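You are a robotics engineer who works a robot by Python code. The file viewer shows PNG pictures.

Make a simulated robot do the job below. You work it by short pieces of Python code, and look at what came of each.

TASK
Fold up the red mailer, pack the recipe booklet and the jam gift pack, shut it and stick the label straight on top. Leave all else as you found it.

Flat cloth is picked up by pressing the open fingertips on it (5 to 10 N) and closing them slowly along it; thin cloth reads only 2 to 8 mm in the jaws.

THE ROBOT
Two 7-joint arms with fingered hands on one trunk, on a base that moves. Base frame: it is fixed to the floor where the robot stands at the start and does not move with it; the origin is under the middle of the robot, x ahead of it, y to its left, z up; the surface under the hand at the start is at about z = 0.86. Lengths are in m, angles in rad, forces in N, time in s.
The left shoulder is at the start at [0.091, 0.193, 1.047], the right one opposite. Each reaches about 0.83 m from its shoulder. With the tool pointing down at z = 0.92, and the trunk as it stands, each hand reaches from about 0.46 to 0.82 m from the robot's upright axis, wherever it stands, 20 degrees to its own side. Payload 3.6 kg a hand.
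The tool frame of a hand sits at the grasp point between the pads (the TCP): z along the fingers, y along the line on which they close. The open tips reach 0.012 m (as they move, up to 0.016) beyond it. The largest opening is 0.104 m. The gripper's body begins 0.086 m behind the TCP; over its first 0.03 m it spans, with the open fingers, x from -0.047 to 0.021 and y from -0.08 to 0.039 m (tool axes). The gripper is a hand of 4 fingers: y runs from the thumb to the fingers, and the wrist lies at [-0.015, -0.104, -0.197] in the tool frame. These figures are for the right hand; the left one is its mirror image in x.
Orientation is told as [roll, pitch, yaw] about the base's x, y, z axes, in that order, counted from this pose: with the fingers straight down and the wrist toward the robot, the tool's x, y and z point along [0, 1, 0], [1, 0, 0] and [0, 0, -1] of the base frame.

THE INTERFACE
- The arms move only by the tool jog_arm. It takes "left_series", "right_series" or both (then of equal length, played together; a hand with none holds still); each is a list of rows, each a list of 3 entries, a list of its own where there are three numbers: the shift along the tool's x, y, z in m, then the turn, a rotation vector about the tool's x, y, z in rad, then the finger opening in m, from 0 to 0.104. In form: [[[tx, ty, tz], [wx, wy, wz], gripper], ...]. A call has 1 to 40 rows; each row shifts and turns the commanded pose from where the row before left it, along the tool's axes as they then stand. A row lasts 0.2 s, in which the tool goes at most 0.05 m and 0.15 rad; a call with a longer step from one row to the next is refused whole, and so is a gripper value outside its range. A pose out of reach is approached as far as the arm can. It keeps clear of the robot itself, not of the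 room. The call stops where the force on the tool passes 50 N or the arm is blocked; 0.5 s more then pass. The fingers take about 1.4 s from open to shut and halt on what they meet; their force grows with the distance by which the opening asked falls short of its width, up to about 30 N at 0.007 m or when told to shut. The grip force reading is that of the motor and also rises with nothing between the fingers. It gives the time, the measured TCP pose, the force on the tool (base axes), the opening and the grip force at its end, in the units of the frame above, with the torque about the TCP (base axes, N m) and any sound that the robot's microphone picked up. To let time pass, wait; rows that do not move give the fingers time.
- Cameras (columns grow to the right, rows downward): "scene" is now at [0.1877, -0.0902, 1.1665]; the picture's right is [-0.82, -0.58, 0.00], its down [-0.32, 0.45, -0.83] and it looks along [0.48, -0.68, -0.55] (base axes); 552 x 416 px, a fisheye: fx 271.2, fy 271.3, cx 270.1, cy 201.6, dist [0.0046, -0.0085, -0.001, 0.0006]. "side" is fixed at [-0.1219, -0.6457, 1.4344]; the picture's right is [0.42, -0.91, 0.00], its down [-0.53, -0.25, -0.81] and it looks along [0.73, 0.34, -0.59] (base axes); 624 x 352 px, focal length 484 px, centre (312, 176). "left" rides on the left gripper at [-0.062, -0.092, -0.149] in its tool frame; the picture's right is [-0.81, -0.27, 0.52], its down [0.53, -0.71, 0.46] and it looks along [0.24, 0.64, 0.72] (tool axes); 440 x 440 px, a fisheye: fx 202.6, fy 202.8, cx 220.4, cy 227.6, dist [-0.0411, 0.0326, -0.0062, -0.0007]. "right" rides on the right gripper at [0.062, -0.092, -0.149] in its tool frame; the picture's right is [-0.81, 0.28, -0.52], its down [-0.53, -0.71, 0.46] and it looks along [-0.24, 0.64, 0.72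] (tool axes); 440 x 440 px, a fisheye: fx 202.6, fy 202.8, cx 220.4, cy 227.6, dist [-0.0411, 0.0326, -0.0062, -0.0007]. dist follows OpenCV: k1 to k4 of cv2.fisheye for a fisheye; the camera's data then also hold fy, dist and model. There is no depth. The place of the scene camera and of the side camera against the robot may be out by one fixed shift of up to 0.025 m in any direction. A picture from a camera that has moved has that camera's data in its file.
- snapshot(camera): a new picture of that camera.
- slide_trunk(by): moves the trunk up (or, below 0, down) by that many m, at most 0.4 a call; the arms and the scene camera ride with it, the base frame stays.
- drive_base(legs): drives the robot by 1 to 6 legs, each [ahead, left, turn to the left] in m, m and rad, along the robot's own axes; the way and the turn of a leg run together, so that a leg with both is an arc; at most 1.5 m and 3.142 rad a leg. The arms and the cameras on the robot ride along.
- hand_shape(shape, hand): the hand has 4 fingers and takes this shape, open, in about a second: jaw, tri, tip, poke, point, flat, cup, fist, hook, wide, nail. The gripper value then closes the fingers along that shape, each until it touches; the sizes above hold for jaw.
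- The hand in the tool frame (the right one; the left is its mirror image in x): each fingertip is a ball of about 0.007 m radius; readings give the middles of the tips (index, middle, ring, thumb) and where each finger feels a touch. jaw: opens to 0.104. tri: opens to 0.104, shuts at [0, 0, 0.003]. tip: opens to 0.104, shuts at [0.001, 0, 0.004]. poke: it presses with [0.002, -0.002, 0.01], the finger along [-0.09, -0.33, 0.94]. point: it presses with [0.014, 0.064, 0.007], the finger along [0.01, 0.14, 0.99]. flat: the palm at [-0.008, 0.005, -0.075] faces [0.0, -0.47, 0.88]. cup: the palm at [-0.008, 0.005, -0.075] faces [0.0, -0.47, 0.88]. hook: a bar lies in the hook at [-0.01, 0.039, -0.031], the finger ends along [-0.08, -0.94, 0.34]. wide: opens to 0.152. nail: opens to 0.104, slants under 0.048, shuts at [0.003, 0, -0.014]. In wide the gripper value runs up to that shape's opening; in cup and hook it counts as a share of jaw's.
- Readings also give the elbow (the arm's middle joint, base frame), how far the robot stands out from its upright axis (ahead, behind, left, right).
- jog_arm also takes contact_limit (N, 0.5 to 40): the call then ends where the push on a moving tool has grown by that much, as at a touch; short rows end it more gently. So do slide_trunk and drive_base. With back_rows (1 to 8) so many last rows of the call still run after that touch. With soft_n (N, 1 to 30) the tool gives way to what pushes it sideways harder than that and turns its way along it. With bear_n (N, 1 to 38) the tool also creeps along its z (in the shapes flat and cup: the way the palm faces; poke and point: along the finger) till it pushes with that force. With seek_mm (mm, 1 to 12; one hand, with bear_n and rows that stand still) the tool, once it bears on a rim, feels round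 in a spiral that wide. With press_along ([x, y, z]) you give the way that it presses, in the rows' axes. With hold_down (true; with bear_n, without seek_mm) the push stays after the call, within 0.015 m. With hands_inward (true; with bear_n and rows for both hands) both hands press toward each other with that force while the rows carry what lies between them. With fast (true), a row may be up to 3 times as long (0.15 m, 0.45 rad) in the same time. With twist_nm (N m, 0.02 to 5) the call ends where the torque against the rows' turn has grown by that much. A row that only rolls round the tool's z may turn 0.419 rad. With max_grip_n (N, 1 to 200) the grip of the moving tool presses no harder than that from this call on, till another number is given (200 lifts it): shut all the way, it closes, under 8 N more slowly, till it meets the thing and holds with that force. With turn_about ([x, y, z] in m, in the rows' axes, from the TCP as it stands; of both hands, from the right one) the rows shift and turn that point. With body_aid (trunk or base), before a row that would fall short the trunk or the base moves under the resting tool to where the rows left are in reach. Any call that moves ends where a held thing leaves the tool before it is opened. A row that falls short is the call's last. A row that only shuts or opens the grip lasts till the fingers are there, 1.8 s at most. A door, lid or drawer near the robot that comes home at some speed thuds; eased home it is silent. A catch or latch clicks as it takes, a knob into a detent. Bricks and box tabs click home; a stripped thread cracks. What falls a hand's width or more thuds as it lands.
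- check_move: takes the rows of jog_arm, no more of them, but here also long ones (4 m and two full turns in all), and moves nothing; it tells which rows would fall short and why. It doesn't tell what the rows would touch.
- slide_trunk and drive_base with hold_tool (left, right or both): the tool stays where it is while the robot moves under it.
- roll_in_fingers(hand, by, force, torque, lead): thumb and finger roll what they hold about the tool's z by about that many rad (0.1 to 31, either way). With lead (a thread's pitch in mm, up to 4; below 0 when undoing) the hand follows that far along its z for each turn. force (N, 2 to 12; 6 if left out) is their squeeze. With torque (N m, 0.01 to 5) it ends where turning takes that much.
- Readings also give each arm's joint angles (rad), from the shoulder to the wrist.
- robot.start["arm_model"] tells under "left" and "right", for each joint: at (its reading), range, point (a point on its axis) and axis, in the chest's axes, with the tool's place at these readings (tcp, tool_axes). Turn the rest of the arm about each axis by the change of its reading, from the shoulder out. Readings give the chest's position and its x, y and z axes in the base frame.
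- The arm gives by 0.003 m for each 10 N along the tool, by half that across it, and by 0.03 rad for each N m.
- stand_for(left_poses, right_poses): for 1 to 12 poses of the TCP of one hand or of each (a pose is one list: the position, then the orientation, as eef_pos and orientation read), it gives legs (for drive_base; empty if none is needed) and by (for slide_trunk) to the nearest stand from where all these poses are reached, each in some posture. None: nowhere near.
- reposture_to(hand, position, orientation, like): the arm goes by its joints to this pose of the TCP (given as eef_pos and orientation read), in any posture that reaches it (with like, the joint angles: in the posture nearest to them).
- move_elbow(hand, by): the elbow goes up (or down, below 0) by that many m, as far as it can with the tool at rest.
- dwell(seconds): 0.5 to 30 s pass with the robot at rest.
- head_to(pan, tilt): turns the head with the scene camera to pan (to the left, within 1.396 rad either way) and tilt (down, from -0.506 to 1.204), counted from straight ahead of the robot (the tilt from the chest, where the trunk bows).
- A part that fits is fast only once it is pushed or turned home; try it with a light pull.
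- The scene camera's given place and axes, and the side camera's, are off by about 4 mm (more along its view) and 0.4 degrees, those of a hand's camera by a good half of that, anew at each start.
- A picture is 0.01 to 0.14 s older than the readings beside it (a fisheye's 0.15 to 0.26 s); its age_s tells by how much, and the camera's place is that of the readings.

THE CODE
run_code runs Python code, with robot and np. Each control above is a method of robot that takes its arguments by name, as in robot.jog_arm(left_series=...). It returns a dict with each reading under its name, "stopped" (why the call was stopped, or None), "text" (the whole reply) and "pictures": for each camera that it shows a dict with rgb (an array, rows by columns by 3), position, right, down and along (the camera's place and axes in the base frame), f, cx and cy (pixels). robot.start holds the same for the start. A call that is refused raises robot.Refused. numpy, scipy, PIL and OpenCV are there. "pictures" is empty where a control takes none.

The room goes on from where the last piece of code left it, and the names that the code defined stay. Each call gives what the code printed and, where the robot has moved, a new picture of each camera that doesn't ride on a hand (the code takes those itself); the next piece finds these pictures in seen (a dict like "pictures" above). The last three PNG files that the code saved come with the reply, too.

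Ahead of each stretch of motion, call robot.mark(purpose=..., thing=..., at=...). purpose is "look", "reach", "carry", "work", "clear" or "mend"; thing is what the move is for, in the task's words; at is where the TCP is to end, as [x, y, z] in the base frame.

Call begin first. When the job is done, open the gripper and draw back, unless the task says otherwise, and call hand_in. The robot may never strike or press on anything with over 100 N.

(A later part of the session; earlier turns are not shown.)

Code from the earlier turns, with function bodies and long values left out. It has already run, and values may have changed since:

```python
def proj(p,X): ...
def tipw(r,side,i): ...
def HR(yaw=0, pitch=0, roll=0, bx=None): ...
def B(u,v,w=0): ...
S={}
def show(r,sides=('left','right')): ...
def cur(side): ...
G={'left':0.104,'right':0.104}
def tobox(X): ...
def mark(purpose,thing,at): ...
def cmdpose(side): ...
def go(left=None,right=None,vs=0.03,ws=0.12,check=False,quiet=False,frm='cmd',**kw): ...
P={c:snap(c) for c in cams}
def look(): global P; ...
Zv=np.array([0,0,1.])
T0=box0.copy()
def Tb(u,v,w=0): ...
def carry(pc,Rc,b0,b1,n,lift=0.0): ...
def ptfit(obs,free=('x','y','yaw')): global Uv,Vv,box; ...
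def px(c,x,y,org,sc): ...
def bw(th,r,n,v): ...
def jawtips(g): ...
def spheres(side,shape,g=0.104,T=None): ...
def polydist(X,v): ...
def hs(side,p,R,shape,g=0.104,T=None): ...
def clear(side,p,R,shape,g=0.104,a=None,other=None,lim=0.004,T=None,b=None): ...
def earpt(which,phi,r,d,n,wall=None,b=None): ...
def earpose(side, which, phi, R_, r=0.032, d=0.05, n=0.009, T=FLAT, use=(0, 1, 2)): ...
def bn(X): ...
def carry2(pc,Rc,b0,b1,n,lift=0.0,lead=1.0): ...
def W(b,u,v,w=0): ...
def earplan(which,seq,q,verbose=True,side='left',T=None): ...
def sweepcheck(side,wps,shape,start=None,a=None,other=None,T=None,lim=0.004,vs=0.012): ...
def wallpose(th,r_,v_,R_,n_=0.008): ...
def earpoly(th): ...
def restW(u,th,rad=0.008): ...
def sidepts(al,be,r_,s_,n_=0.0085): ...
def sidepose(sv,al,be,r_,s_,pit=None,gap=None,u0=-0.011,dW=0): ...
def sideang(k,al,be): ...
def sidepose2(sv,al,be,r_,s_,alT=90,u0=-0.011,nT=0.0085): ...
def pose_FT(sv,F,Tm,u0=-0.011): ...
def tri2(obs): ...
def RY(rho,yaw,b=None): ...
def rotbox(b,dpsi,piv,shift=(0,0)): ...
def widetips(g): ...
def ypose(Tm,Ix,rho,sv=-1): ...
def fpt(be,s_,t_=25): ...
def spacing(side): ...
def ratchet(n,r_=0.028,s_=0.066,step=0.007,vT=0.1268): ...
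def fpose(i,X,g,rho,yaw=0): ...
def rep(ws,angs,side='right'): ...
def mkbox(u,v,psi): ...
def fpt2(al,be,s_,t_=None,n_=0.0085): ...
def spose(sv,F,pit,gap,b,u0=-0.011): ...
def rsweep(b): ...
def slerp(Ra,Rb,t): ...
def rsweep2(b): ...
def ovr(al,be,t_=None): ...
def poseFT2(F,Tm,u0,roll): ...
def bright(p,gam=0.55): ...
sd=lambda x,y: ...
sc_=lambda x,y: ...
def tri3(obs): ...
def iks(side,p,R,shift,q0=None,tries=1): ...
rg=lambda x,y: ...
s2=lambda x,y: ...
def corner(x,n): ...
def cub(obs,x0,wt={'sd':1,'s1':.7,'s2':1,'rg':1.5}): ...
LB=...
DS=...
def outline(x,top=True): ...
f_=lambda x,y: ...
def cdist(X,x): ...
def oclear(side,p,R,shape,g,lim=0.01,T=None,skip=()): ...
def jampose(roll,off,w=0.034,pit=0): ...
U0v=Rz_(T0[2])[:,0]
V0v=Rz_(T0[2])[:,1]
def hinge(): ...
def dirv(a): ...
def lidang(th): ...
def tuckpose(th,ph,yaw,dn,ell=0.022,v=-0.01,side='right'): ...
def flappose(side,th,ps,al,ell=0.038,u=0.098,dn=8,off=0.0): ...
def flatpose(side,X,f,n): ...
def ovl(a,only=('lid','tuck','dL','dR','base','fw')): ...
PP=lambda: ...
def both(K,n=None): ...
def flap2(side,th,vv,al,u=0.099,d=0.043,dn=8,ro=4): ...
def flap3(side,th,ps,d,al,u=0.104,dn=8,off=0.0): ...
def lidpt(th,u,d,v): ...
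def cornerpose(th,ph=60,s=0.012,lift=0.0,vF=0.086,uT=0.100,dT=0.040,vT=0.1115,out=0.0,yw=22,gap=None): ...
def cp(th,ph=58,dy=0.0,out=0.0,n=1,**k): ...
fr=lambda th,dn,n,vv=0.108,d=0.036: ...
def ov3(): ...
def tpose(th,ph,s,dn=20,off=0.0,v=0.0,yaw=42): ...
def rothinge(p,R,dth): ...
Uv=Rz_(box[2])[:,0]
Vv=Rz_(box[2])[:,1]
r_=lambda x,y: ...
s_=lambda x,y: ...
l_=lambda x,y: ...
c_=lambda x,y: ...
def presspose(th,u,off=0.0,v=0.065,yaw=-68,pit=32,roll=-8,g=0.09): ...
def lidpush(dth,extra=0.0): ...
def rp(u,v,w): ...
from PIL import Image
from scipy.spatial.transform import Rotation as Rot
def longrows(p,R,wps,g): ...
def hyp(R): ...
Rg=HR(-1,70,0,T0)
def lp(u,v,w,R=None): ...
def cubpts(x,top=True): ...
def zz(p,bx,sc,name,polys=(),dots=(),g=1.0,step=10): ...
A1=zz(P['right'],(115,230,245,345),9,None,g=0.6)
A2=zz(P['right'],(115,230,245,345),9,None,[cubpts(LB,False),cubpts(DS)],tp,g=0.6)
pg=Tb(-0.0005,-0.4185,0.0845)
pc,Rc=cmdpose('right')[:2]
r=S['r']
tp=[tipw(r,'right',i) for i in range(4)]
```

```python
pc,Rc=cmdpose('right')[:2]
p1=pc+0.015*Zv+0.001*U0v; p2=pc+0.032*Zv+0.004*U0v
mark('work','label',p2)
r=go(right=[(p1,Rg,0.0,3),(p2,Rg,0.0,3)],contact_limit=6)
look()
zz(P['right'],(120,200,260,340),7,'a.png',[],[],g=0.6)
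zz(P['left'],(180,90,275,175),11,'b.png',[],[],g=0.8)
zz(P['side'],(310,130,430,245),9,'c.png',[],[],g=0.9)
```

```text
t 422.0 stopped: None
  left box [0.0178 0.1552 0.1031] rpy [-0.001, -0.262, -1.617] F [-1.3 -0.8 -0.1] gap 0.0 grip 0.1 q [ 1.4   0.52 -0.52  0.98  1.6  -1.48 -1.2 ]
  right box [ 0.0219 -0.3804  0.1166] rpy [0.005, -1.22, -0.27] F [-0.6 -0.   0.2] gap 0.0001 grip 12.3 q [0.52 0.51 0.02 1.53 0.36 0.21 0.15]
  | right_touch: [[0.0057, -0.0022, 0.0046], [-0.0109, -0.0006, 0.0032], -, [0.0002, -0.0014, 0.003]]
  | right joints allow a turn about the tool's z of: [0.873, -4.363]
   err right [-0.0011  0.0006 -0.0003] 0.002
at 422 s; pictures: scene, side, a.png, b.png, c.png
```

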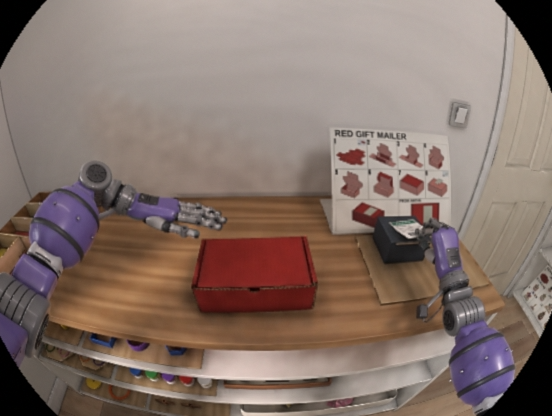

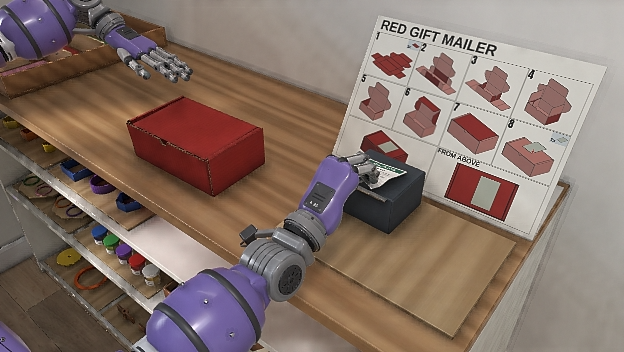

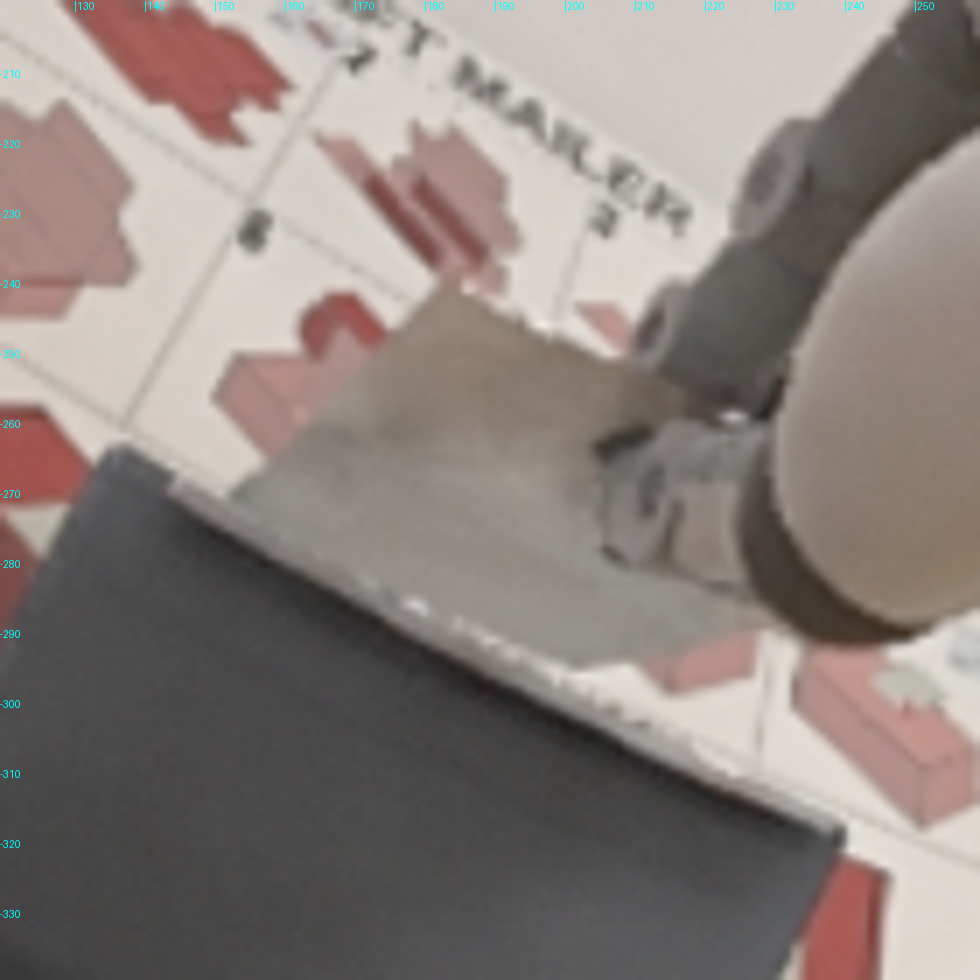

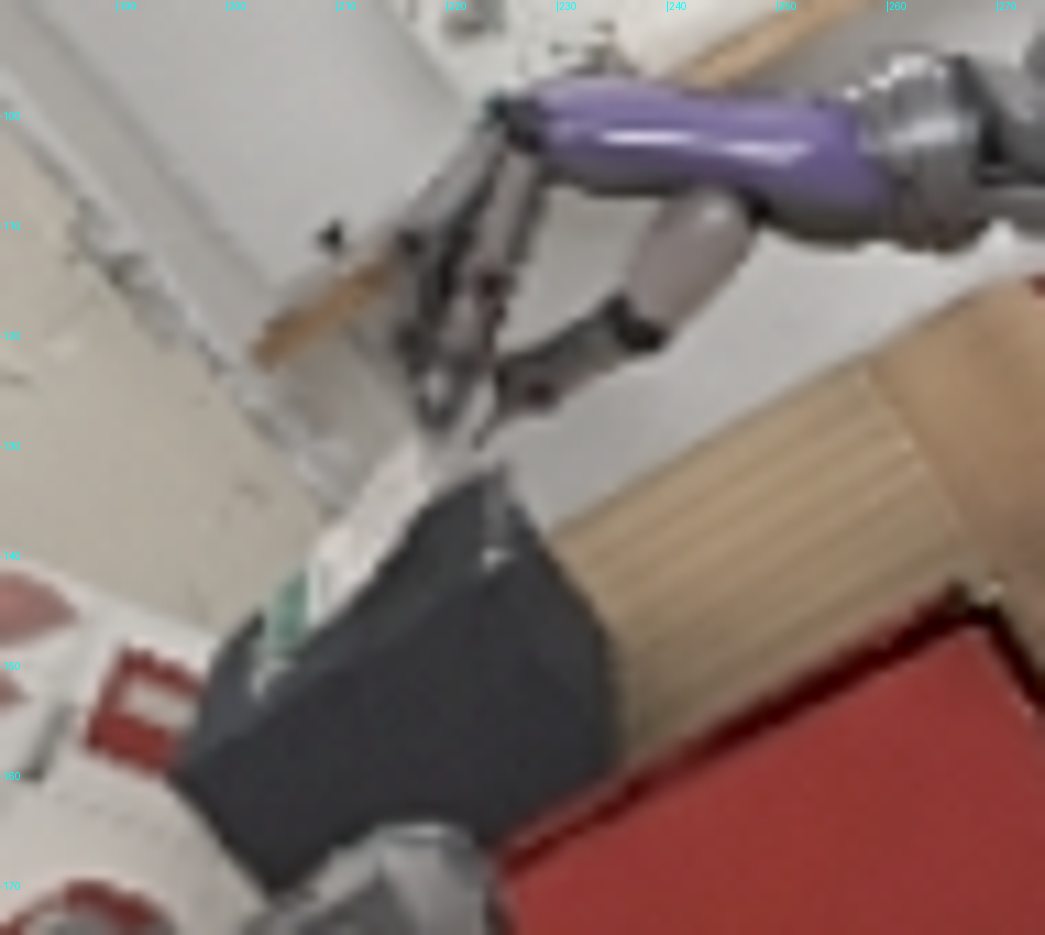

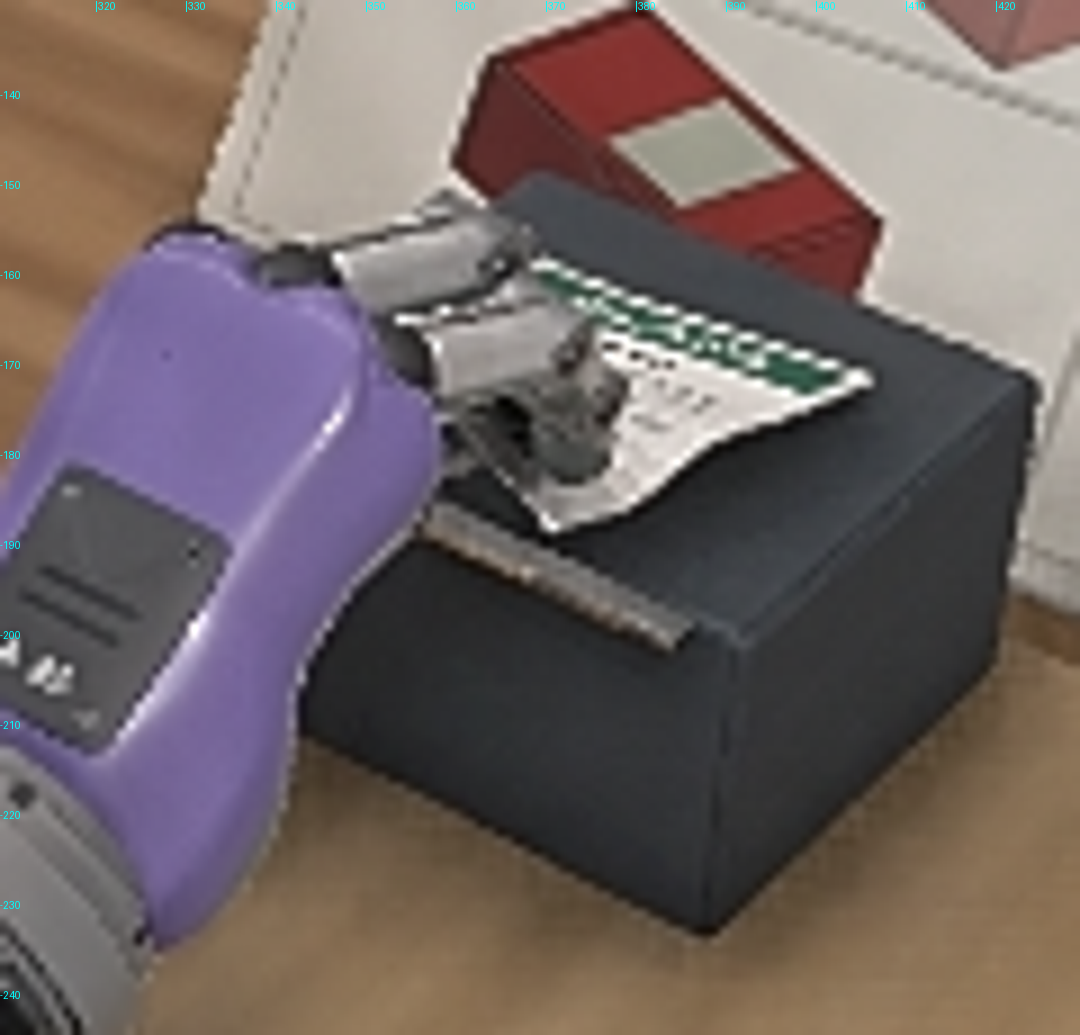

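```python
pc,Rc=cmdpose('right')[:2]
p2=pc+0.04*Zv+0.002*U0v
mark('work','label',p2)
r=go(right=[(p2,Rg,0.0,5)],contact_limit=6)
look()
zz(P['right'],(120,200,260,340),7,'a.png',[],[],g=0.6)
zz(P['left'],(175,80,275,175),10,'b.png',[],[],g=0.8)
zz(P['side'],(310,115,430,235),9,'c.png',[],[],g=0.9)
```

```text
t 424.0 stopped: None
  left box [0.0178 0.1553 0.103 ] rpy [-0.001, -0.262, -1.617] F [ 0.6 -1.3  0.6] gap 0.0 grip 0.1 q [ 1.4   0.52 -0.52  0.98  1.6  -1.48 -1.2 ]
  right box [ 0.0254 -0.3814  0.1582] rpy [0.003, -1.22, -0.27] F [0.2 1.2 0.2] gap 0.0001 grip 12.0 q [0.55 0.52 0.06 1.63 0.37 0.08 0.15]
  | right_touch: [[0.0058, -0.0022, 0.0039], [-0.0111, -0.0002, 0.003], -, [0.0003, -0.0026, 0.0029]]
  | right joints allow a turn about the tool's z of: [0.873, -4.538]
   err right [ 0.0005 -0.0006  0.0015] 0.003
at 424 s; pictures: scene, side, a.png, b.png, c.png
```

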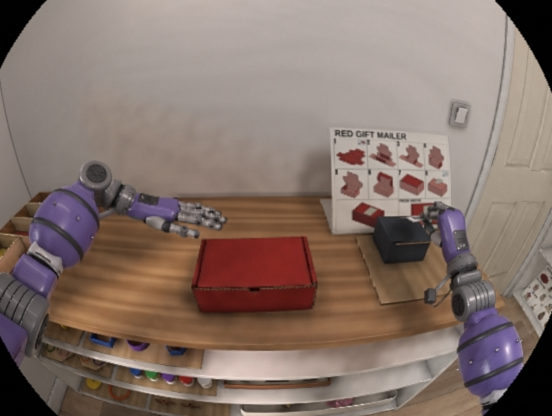

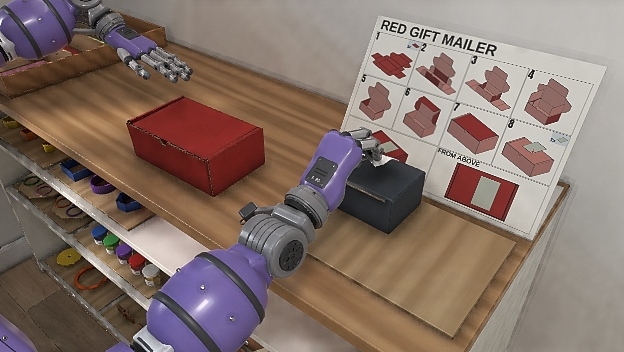

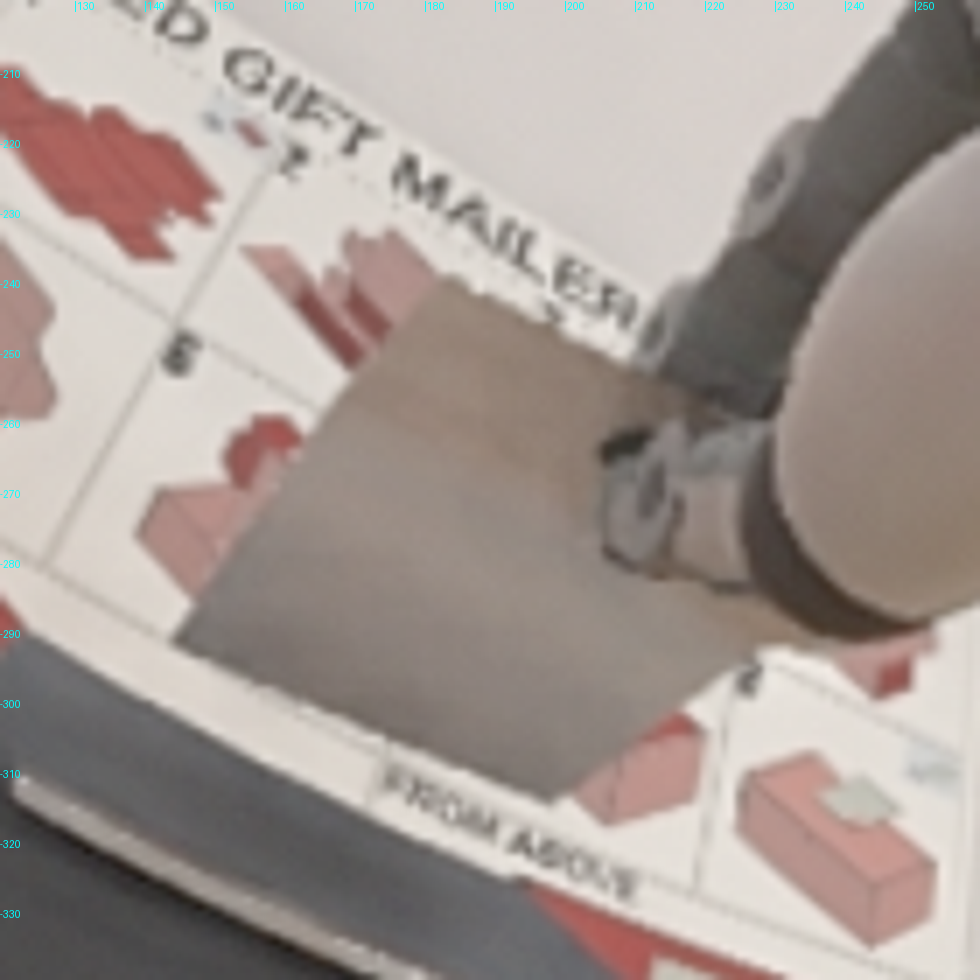

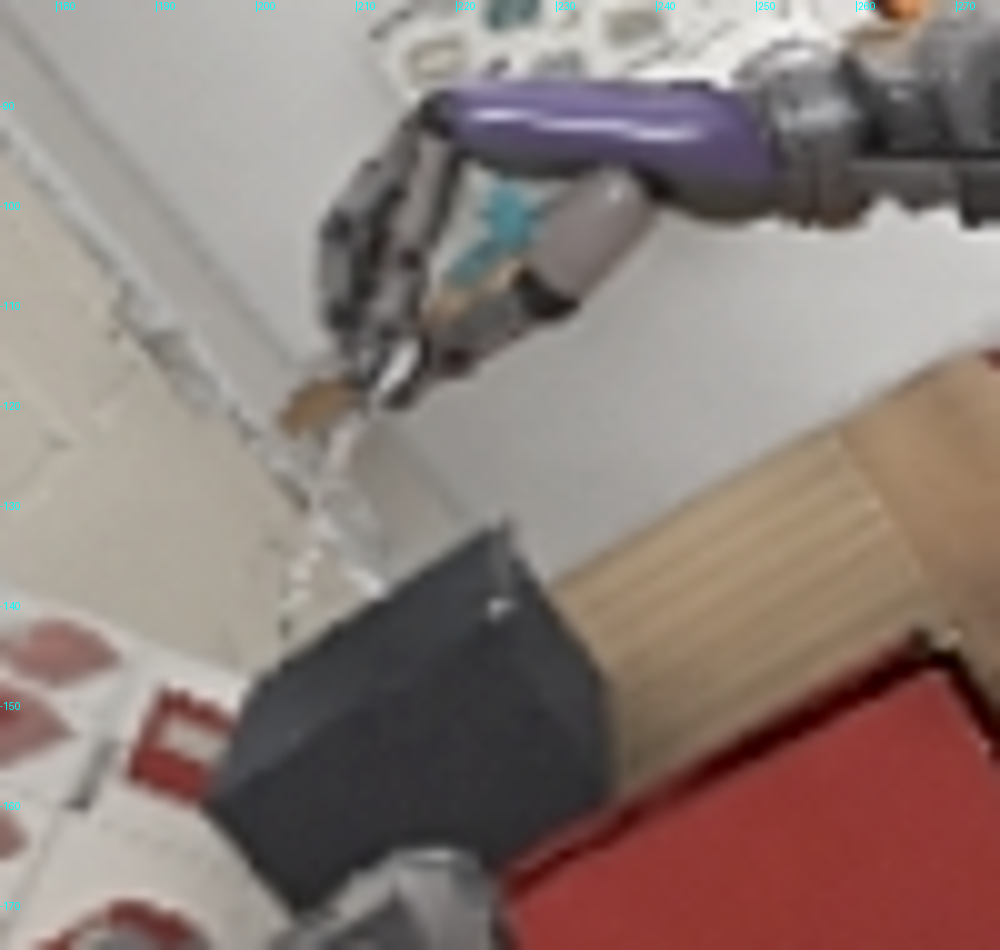

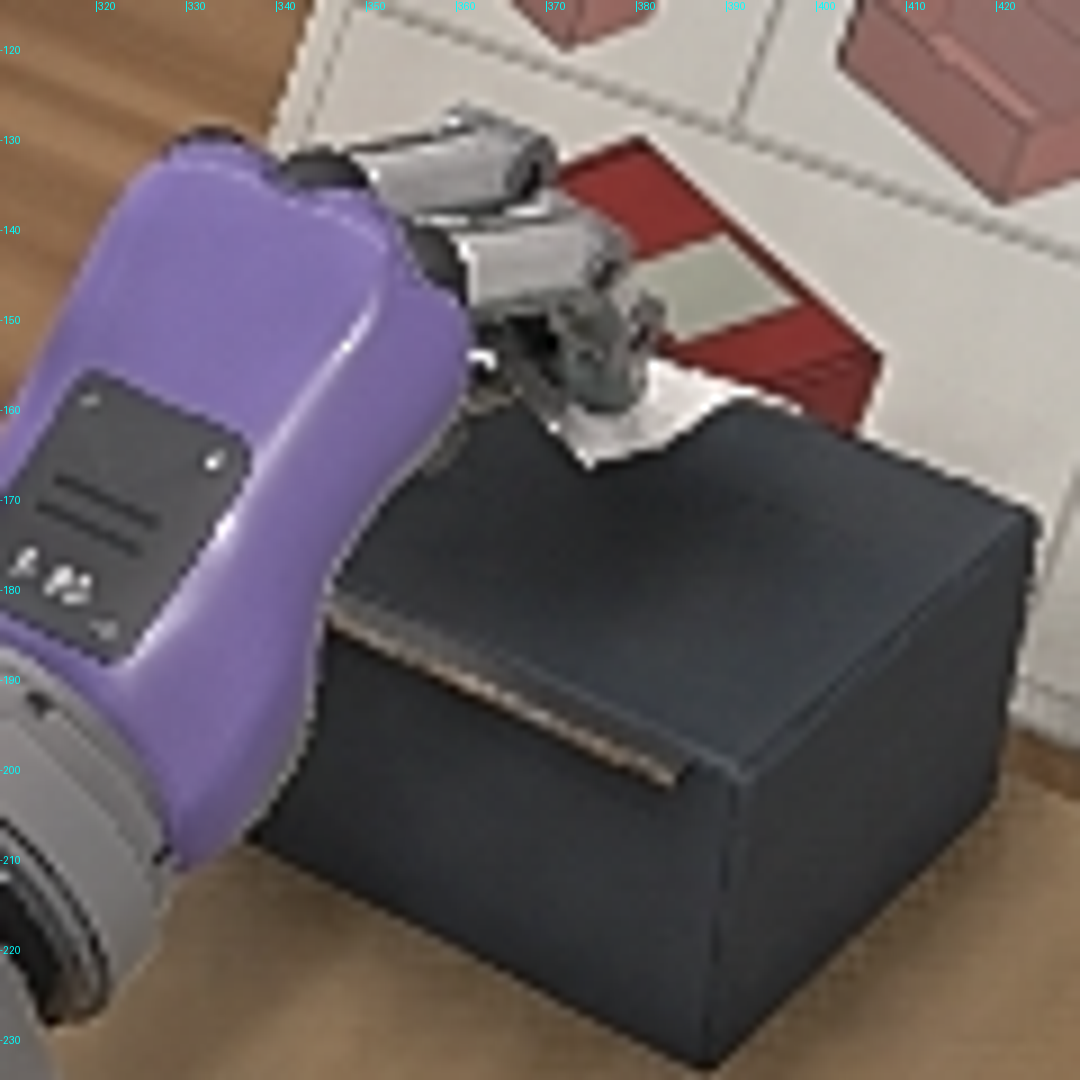

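```python
P1=dict(P); r1=S['r']
lid=[B(-0.065,0.1075,0.083),B(-0.065,-0.1075,0.083),B(0.076,-0.1075,0.083),B(0.076,0.1075,0.083)]
zz(P['side'],(118,88,272,202),8,'a.png',[lid],[],g=0.7)
zz(P['scene'],(183,228,325,320),9,'b.png',[lid],[],g=0.7)
zz(P['left'],(185,130,340,305),6,'c.png',[lid],[],g=0.7)
```

```text
at 424 s; pictures: a.png, b.png, c.png
```

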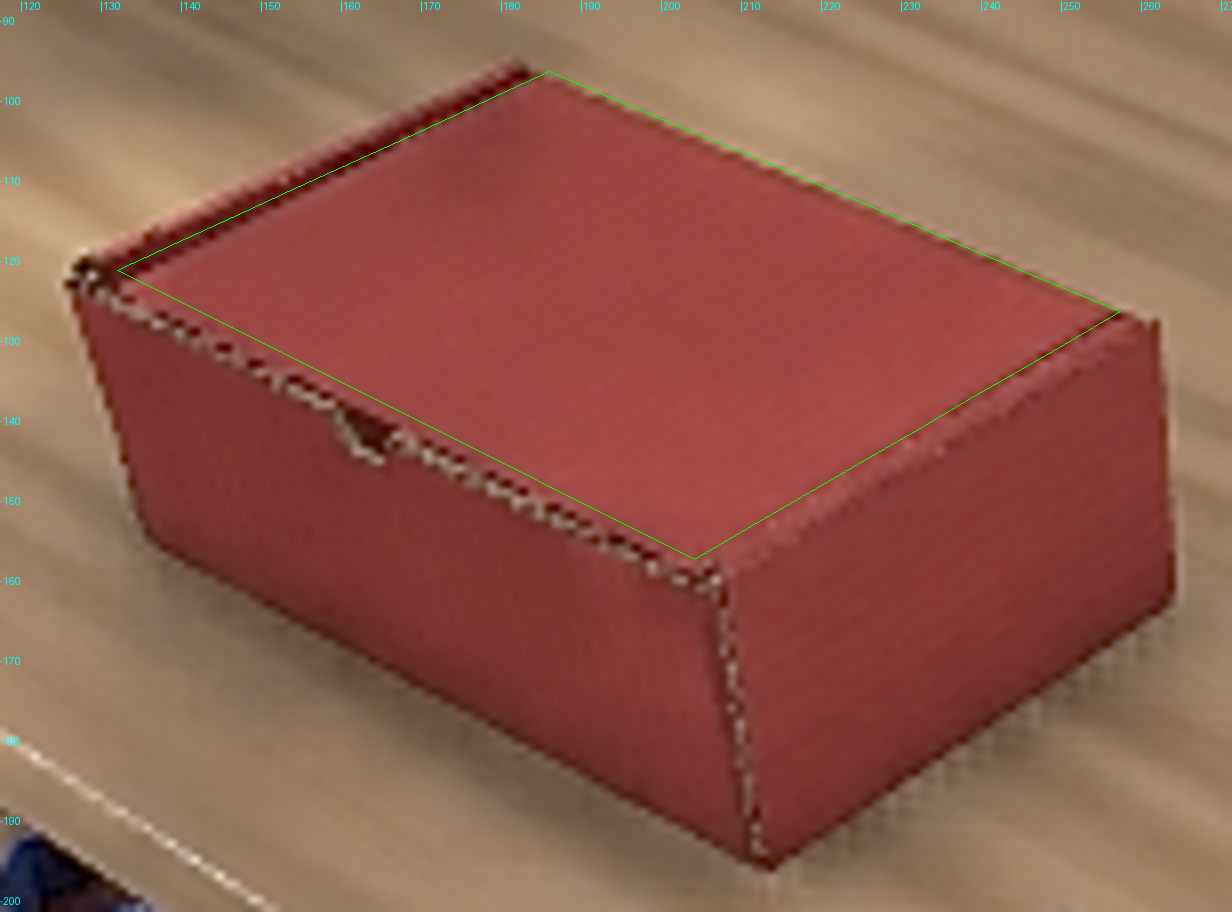

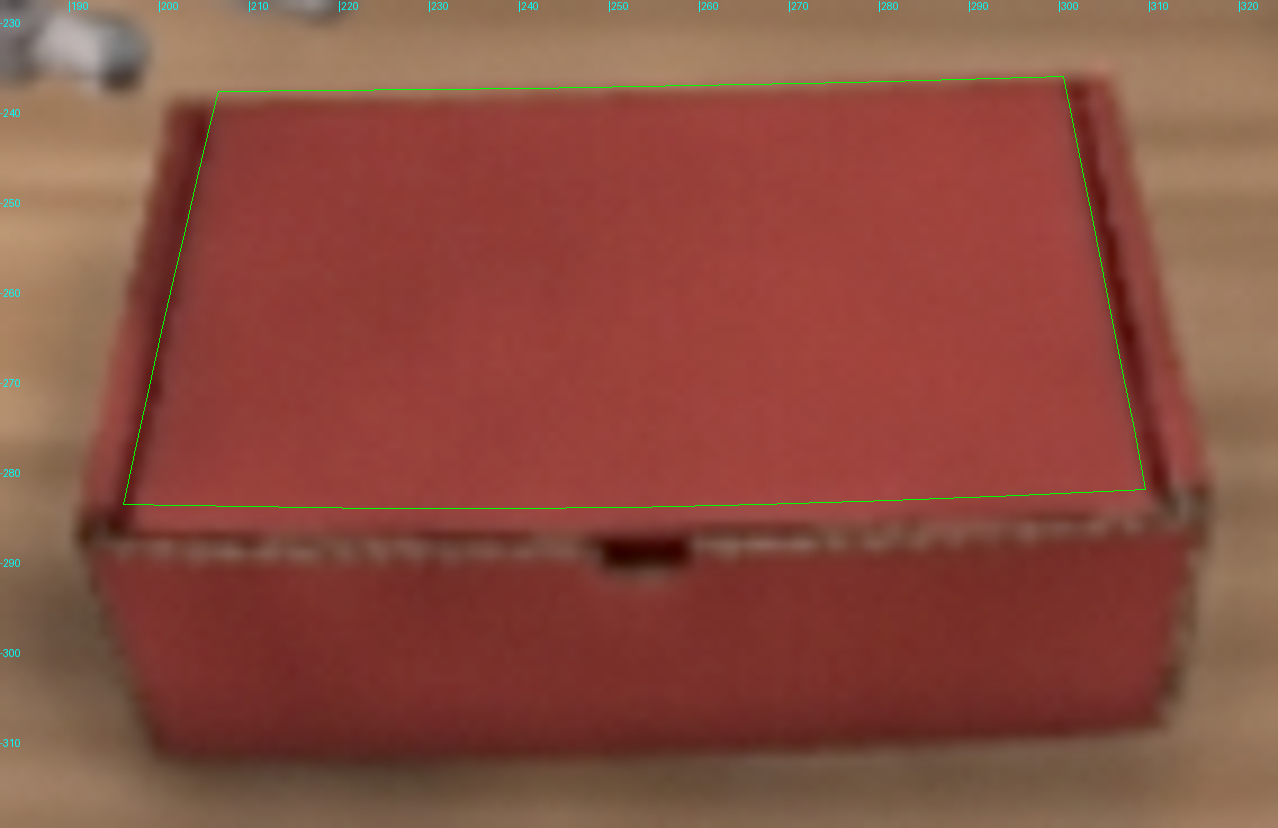

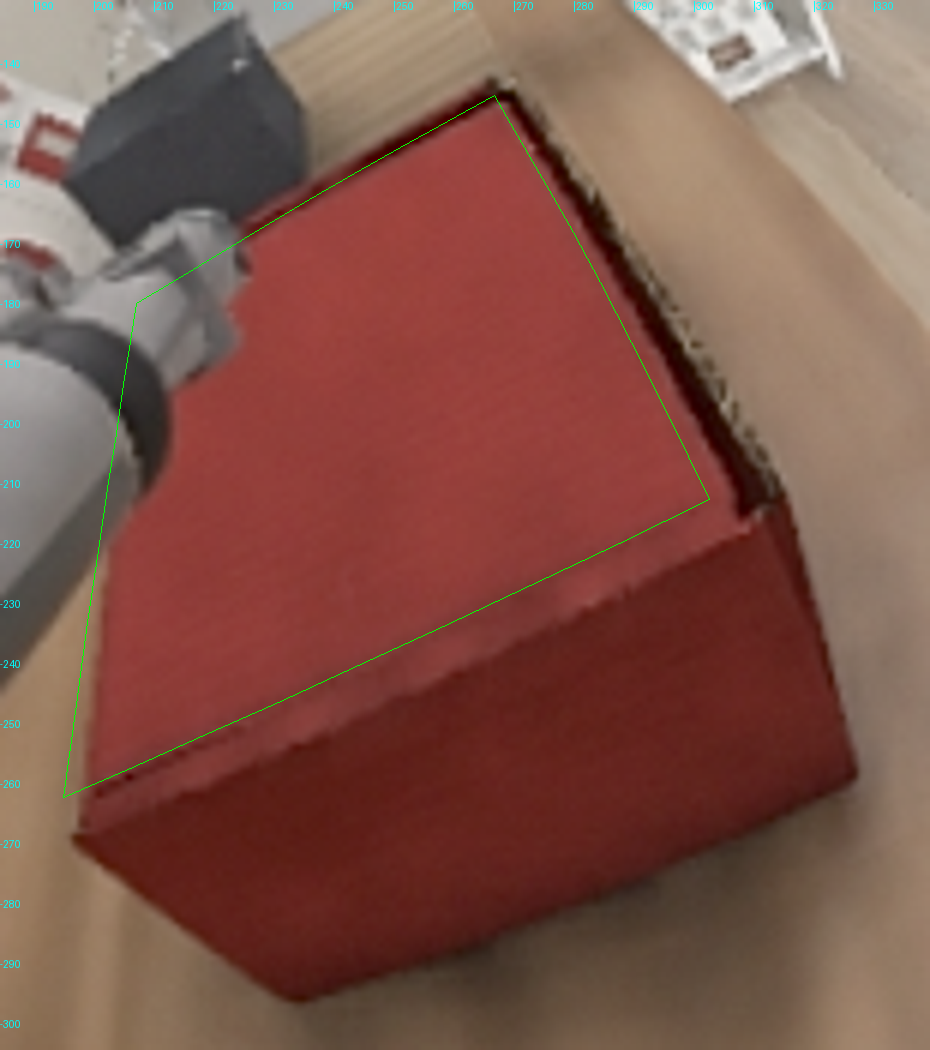

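```python
from scipy.optimize import least_squares
obsL=[('side',0,133,122.8),('side',1,203,159),('side',2,256.5,126.5),('side',3,184.5,97),
      ('scene',0,196.5,286),('scene',1,310,284.2),('scene',2,301,236),('scene',3,206,238.7),
      ('left',1,267,145.5),('left',0,307.5,215),('left',3,198.5,262)]
def lidc(x):
    u,v,ps,lu,lv,wf,wb=x; c,s=np.cos(np.radians(ps)),np.sin(np.radians(ps))
    return [B(u+c*a*lu/2-s*b*lv/2,v+s*a*lu/2+c*b*lv/2,wf if a<0 else wb) for a,b in ((-1,1),(-1,-1),(1,-1),(1,1))]
f=lambda x:np.concatenate([np.ravel(proj(P1[c],lidc(x)[i]))[:2]-np.array([a,b]) for c,i,a,b in obsL])
sol=least_squares(f,[0.002,0,0,0.141,0.215,0.082,0.083]); LID=sol.x; print(np.round(LID,4),np.round(sol.fun,1))
# label in hand: origin at near edge centre, yaw, pitch(down), roll, extra droop
def labpts(x,p,R,ss=(0,1),L=0.1153,Wd=0.077):
    o=np.array(x[:3]); yaw,pit,rol,dr=np.radians(x[3:7])
    Rl_=Rot.from_euler('ZYX',[yaw,pit,rol]).as_matrix()  # in hand-level frame: x fwd,y left,z up
    out={}
    for s in ss:
        t=np.linspace(0,s,20); ang=dr*(1-(1-t)**3)
        c=np.array([np.mean(np.cos(ang)),0,-np.mean(np.sin(ang))])*s*L
        for k,b in (('l',1),('r',-1)):
            X=o+Rl_@(c+np.array([0,b*Wd/2,0]))
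            out[(s,k)]=p+R@(HL.T@X)
    return out
HL=np.array([U0v,V0v,Zv])@HR(0,70,0,T0)   # tool axes in level frame
p_,R_=cur('right')[:2]
obsH=[('right',(0,'l'),182.5,239),('right',(1,'l'),143.5,291),('right',(1,'r'),198,314.5),('side',(0,'r'),375,166.3),('left',(0,'l'),216,113),('left',(1,'l'),202.7,142.5)]
def fh(x):
    q=labpts(x,p_,R_)
    res=[np.ravel(proj(P1[c],q[k]))[:2]-np.array([a,b]) for c,k,a,b in obsH]
    return np.concatenate(res+[[ (x[6]-8)/5,(x[1])/0.003,(x[0]+0.011)/0.004]])
sol=least_squares(fh,[-0.011,0,0.004,0,25,0,8]); LH=sol.x; print(np.round(LH,4),np.round(sol.fun,1))
q=labpts(LH,p_,R_)
for k in q: print(k,np.round(bn(q[k]),4))
```

```text
[0.0024 0.0005 0.3507 0.1393 0.2158 0.0794 0.0832] [-1.8  0.5  1.1  0.5 -0.2  0.5 -0.3 -0.  -0.4 -0.1 -0.1 -0.5 -0.4  0.8
 -0.1  0.1  1.4  1.  -1.2 -0.8 -0.8 -0.1]
[-2.10000e-02 -1.00000e-04  2.80000e-03 -5.74800e-01  2.32334e+01
 -1.68440e+00  8.40910e+00] [ 0.3  0.3  0.2 -1.4  0.3  1.4 -0.1 -1.7  1.6  0.7 -0.9  2.8  0.1 -0.
 -2.5]
(0, 'l') [-0.0139 -0.3796  0.1601]
(0, 'r') [-0.0153 -0.4566  0.1621]
(1, 'l') [ 0.0863 -0.3829  0.1033]
(1, 'r') [ 0.0849 -0.4599  0.1053]
at 424 s; pictures: none, as the robot has not moved
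```

```python
yawL=LID[2]-LH[3]+0.3
Rh=HR(yawL,70,0)
far=lambda q:(q[(1,'l')]+q[(1,'r')])/2
off=far(labpts(LH,np.zeros(3),Rh))
ph=B(0.058,-0.0195,0.100)-off
print(yawL,tobox(ph))
pc,Rc=cmdpose('right')[:2]
d=ph-pc
wr=[(pc+0.05*d+0.004*Zv,slerp(Rc,Rh,0.05),0.0,1),(pc+0.5*d+0.012*Zv,slerp(Rc,Rh,0.5),0.0,5),(pc+0.88*d+0.008*Zv,slerp(Rc,Rh,0.9),0.0,4),(pc+0.97*d+0.003*Zv,Rh,0.0,2),(ph,Rh,0.0,1)]
go(right=wr,check=True)
mark('carry','label',ph)
r=go(right=wr)
look()
zz(P['right'],(110,200,290,360),6,'a.png',[],[],g=0.6)
zz(P['left'],(170,100,330,275),6,'b.png',[],[],g=0.8)
A1=zz(P['side'],(130,70,280,190),6,None,[],[],g=0.9);A2=zz(P['scene'],(200,205,320,325),6,None,[],[],g=0.9)
Image.fromarray(np.hstack([np.array(A1),np.array(A2)])).save('c.png')
```

```text
1.2254767838432918 [-0.02134382 -0.01974873  0.15376421]
13 rows: every row is in reach
right 
t 428.3 stopped: None
  left box [0.0177 0.1555 0.103 ] rpy [0.001, -0.262, -1.617] F [ 0.5 -0.2 -0.7] gap 0.0 grip 0.1 q [ 1.4   0.52 -0.52  0.99  1.6  -1.48 -1.2 ]
  right box [-0.0221 -0.0197  0.1511] rpy [-0.015, -1.223, -0.195] F [-0.1 -0.  -1.2] gap 0.0001 grip 12.4 q [ 0.7   0.2  -0.81  1.84 -1.34 -0.79  1.44]
  | right_touch: [[0.0052, -0.0023, 0.0036], [-0.0104, -0.0009, 0.0025], -, [-0.0004, -0.0016, 0.003]]
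  | right joints allow a turn about the tool's z of: [1.222, -4.014]
   err right [-0.0007  0.0001 -0.0027] 0.006
at 428 s; pictures: scene, side, a.png, b.png, c.png
```

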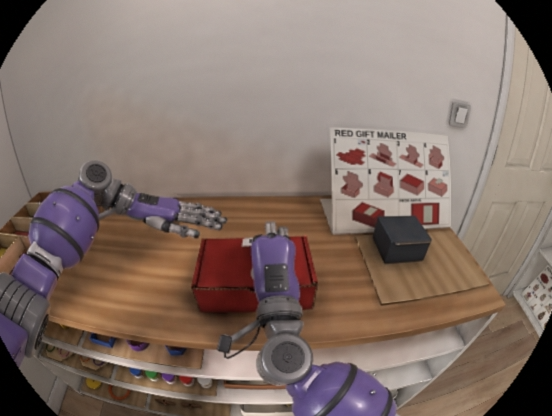

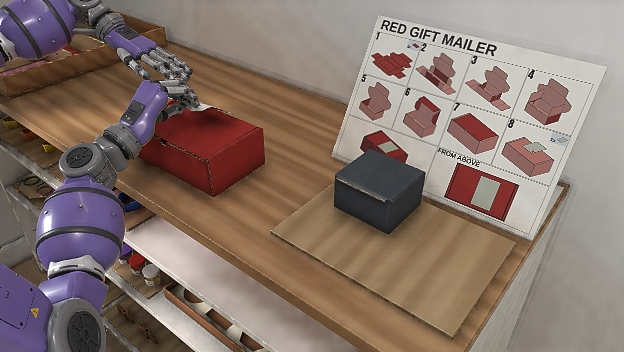

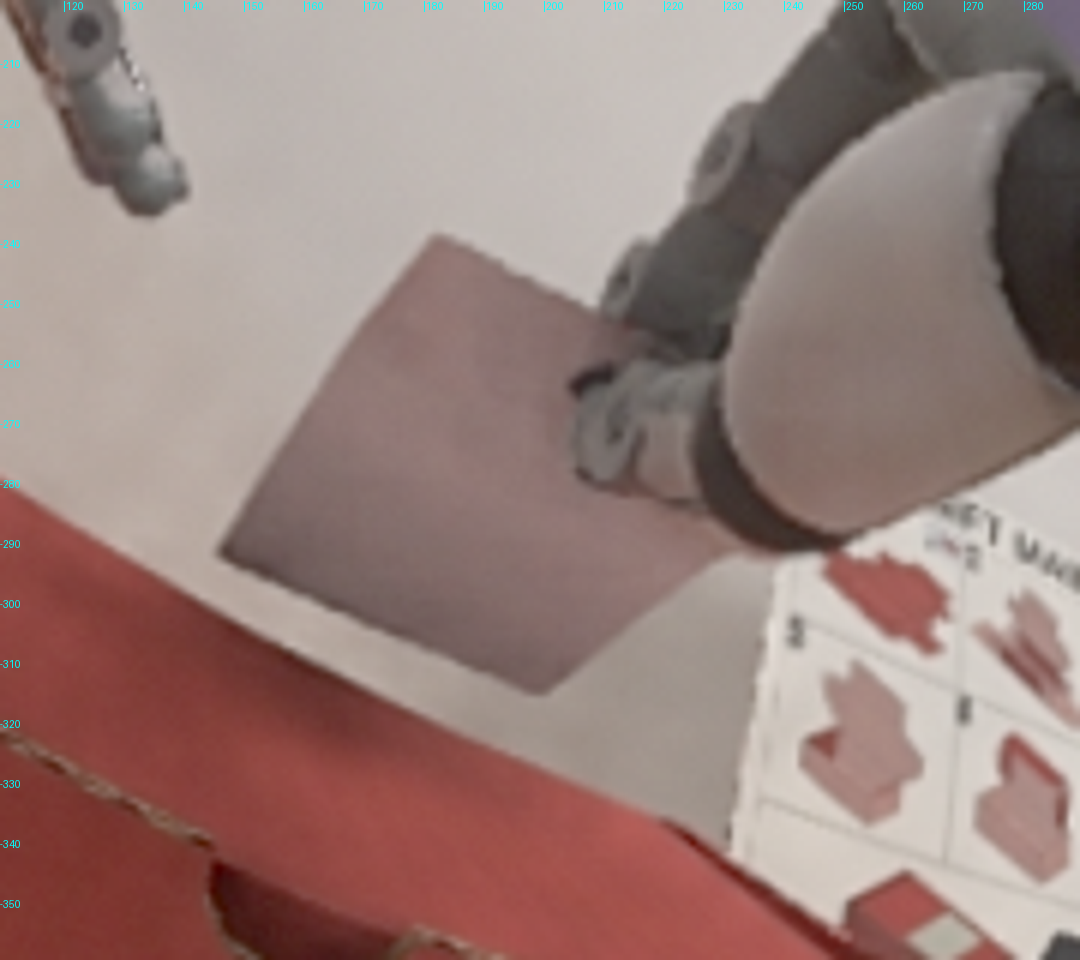

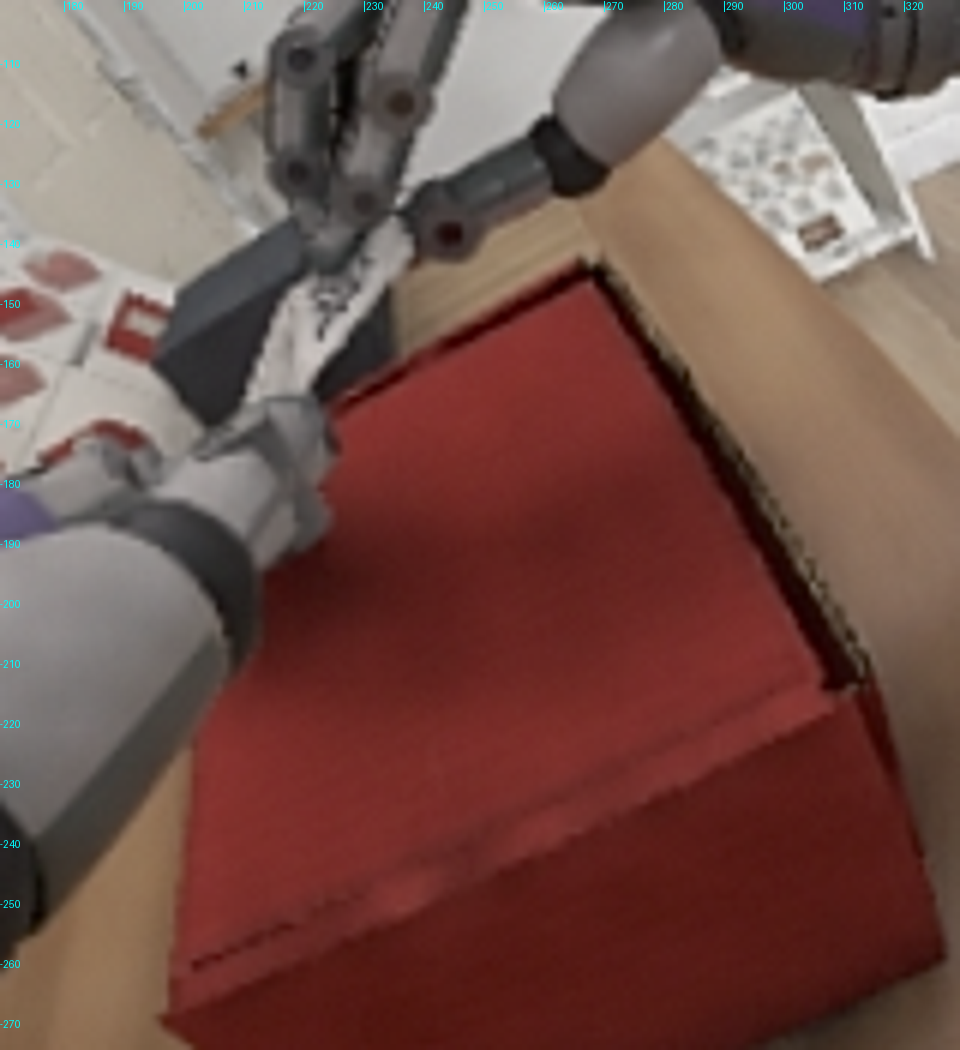

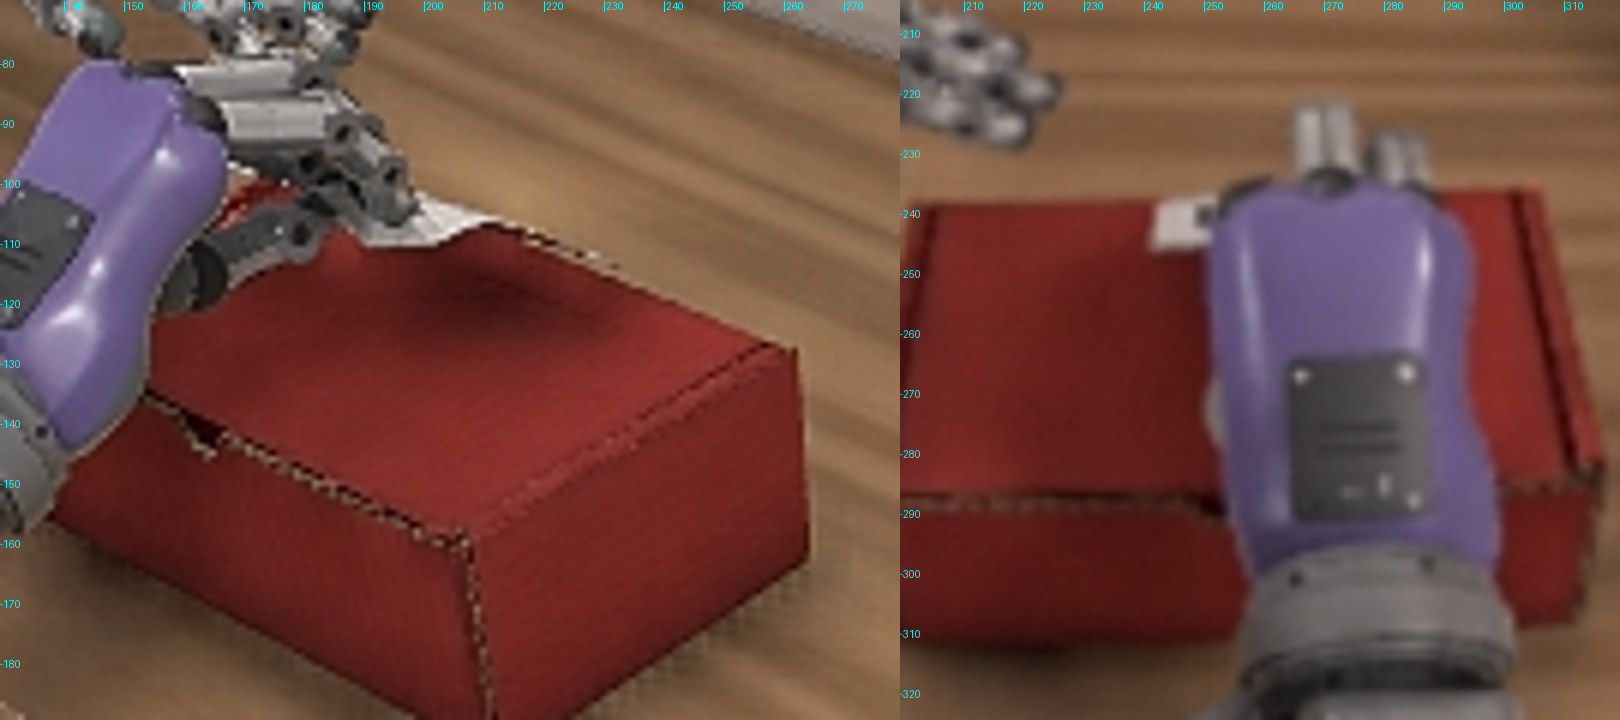

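```python
P2=dict(P); r2=S['r']; p_,R_=cur('right')[:2]
obs2=[('right',(0,'l'),182,238),('right',(1,'l'),145.3,291.6),('right',(1,'r'),199.5,315.4),('side',(0,'r'),189.5,110.2),('left',(0,'l'),238.3,143.2),('scene',(0,'l'),240.6,246.2),('side',(1,'r'),232,114)]
def fh(x,obs=obs2):
    q=labpts(x,p_,R_,L=x[7],Wd=x[8])
    res=[np.ravel(proj(P2[c],q[k]))[:2]-np.array([a,b]) for c,k,a,b in obs]
    return np.concatenate(res+[[ (x[6]-10)/6,(x[7]-0.1145)/0.002,(x[8]-0.0765)/0.001]])
sol=least_squares(fh,list(LH)+[0.115,0.077]); L2=sol.x; print(np.round(L2,4),np.round(sol.fun,1))
q=labpts(L2,p_,R_,L=L2[7],Wd=L2[8])
for k in q: print(k,np.round(tobox(q[k]),4))
print('TCP',tobox(p_), 'hand yaw vs box',np.degrees(np.arctan2(R_[:,2]@Vv,R_[:,2]@Uv)))
cs=[q[(0,'l')],q[(0,'r')],q[(1,'r')],q[(1,'l')]]
A1=zz(P2['side'],(180,90,245,125),18,'a.png',[],cs,g=0.9,step=5)
zz(P2['right'],(20,230,290,400),4,'b.png',[lidc(LID)],cs,g=0.6,step=20)
zz(P2['left'],(195,120,260,180),15,'c.png',[],cs,g=0.8,step=5)
```

```text
[-1.69000e-02  1.80000e-03  3.90000e-03 -2.76460e+00  2.25913e+01
 -1.08290e+00  1.02961e+01  1.13500e-01  7.57000e-02] [-1.2  0.9  0.7 -1.6 -0.3  0.9  0.8 -2.2  1.2 -1.8 -0.5 -0.3  1.3  1.6
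  0.  -0.5 -0.8]
(0, 'l') [-0.0382  0.0197  0.1542]
(0, 'r') [-0.0399 -0.056   0.1559]
(1, 'l') [0.0598 0.0163 0.0973]
(1, 'r') [ 0.0581 -0.0594  0.099 ]
TCP [-0.02206275 -0.01969106  0.1511    ] hand yaw vs box 0.9955897334439068
at 428 s; pictures: a.png, b.png, c.png
```

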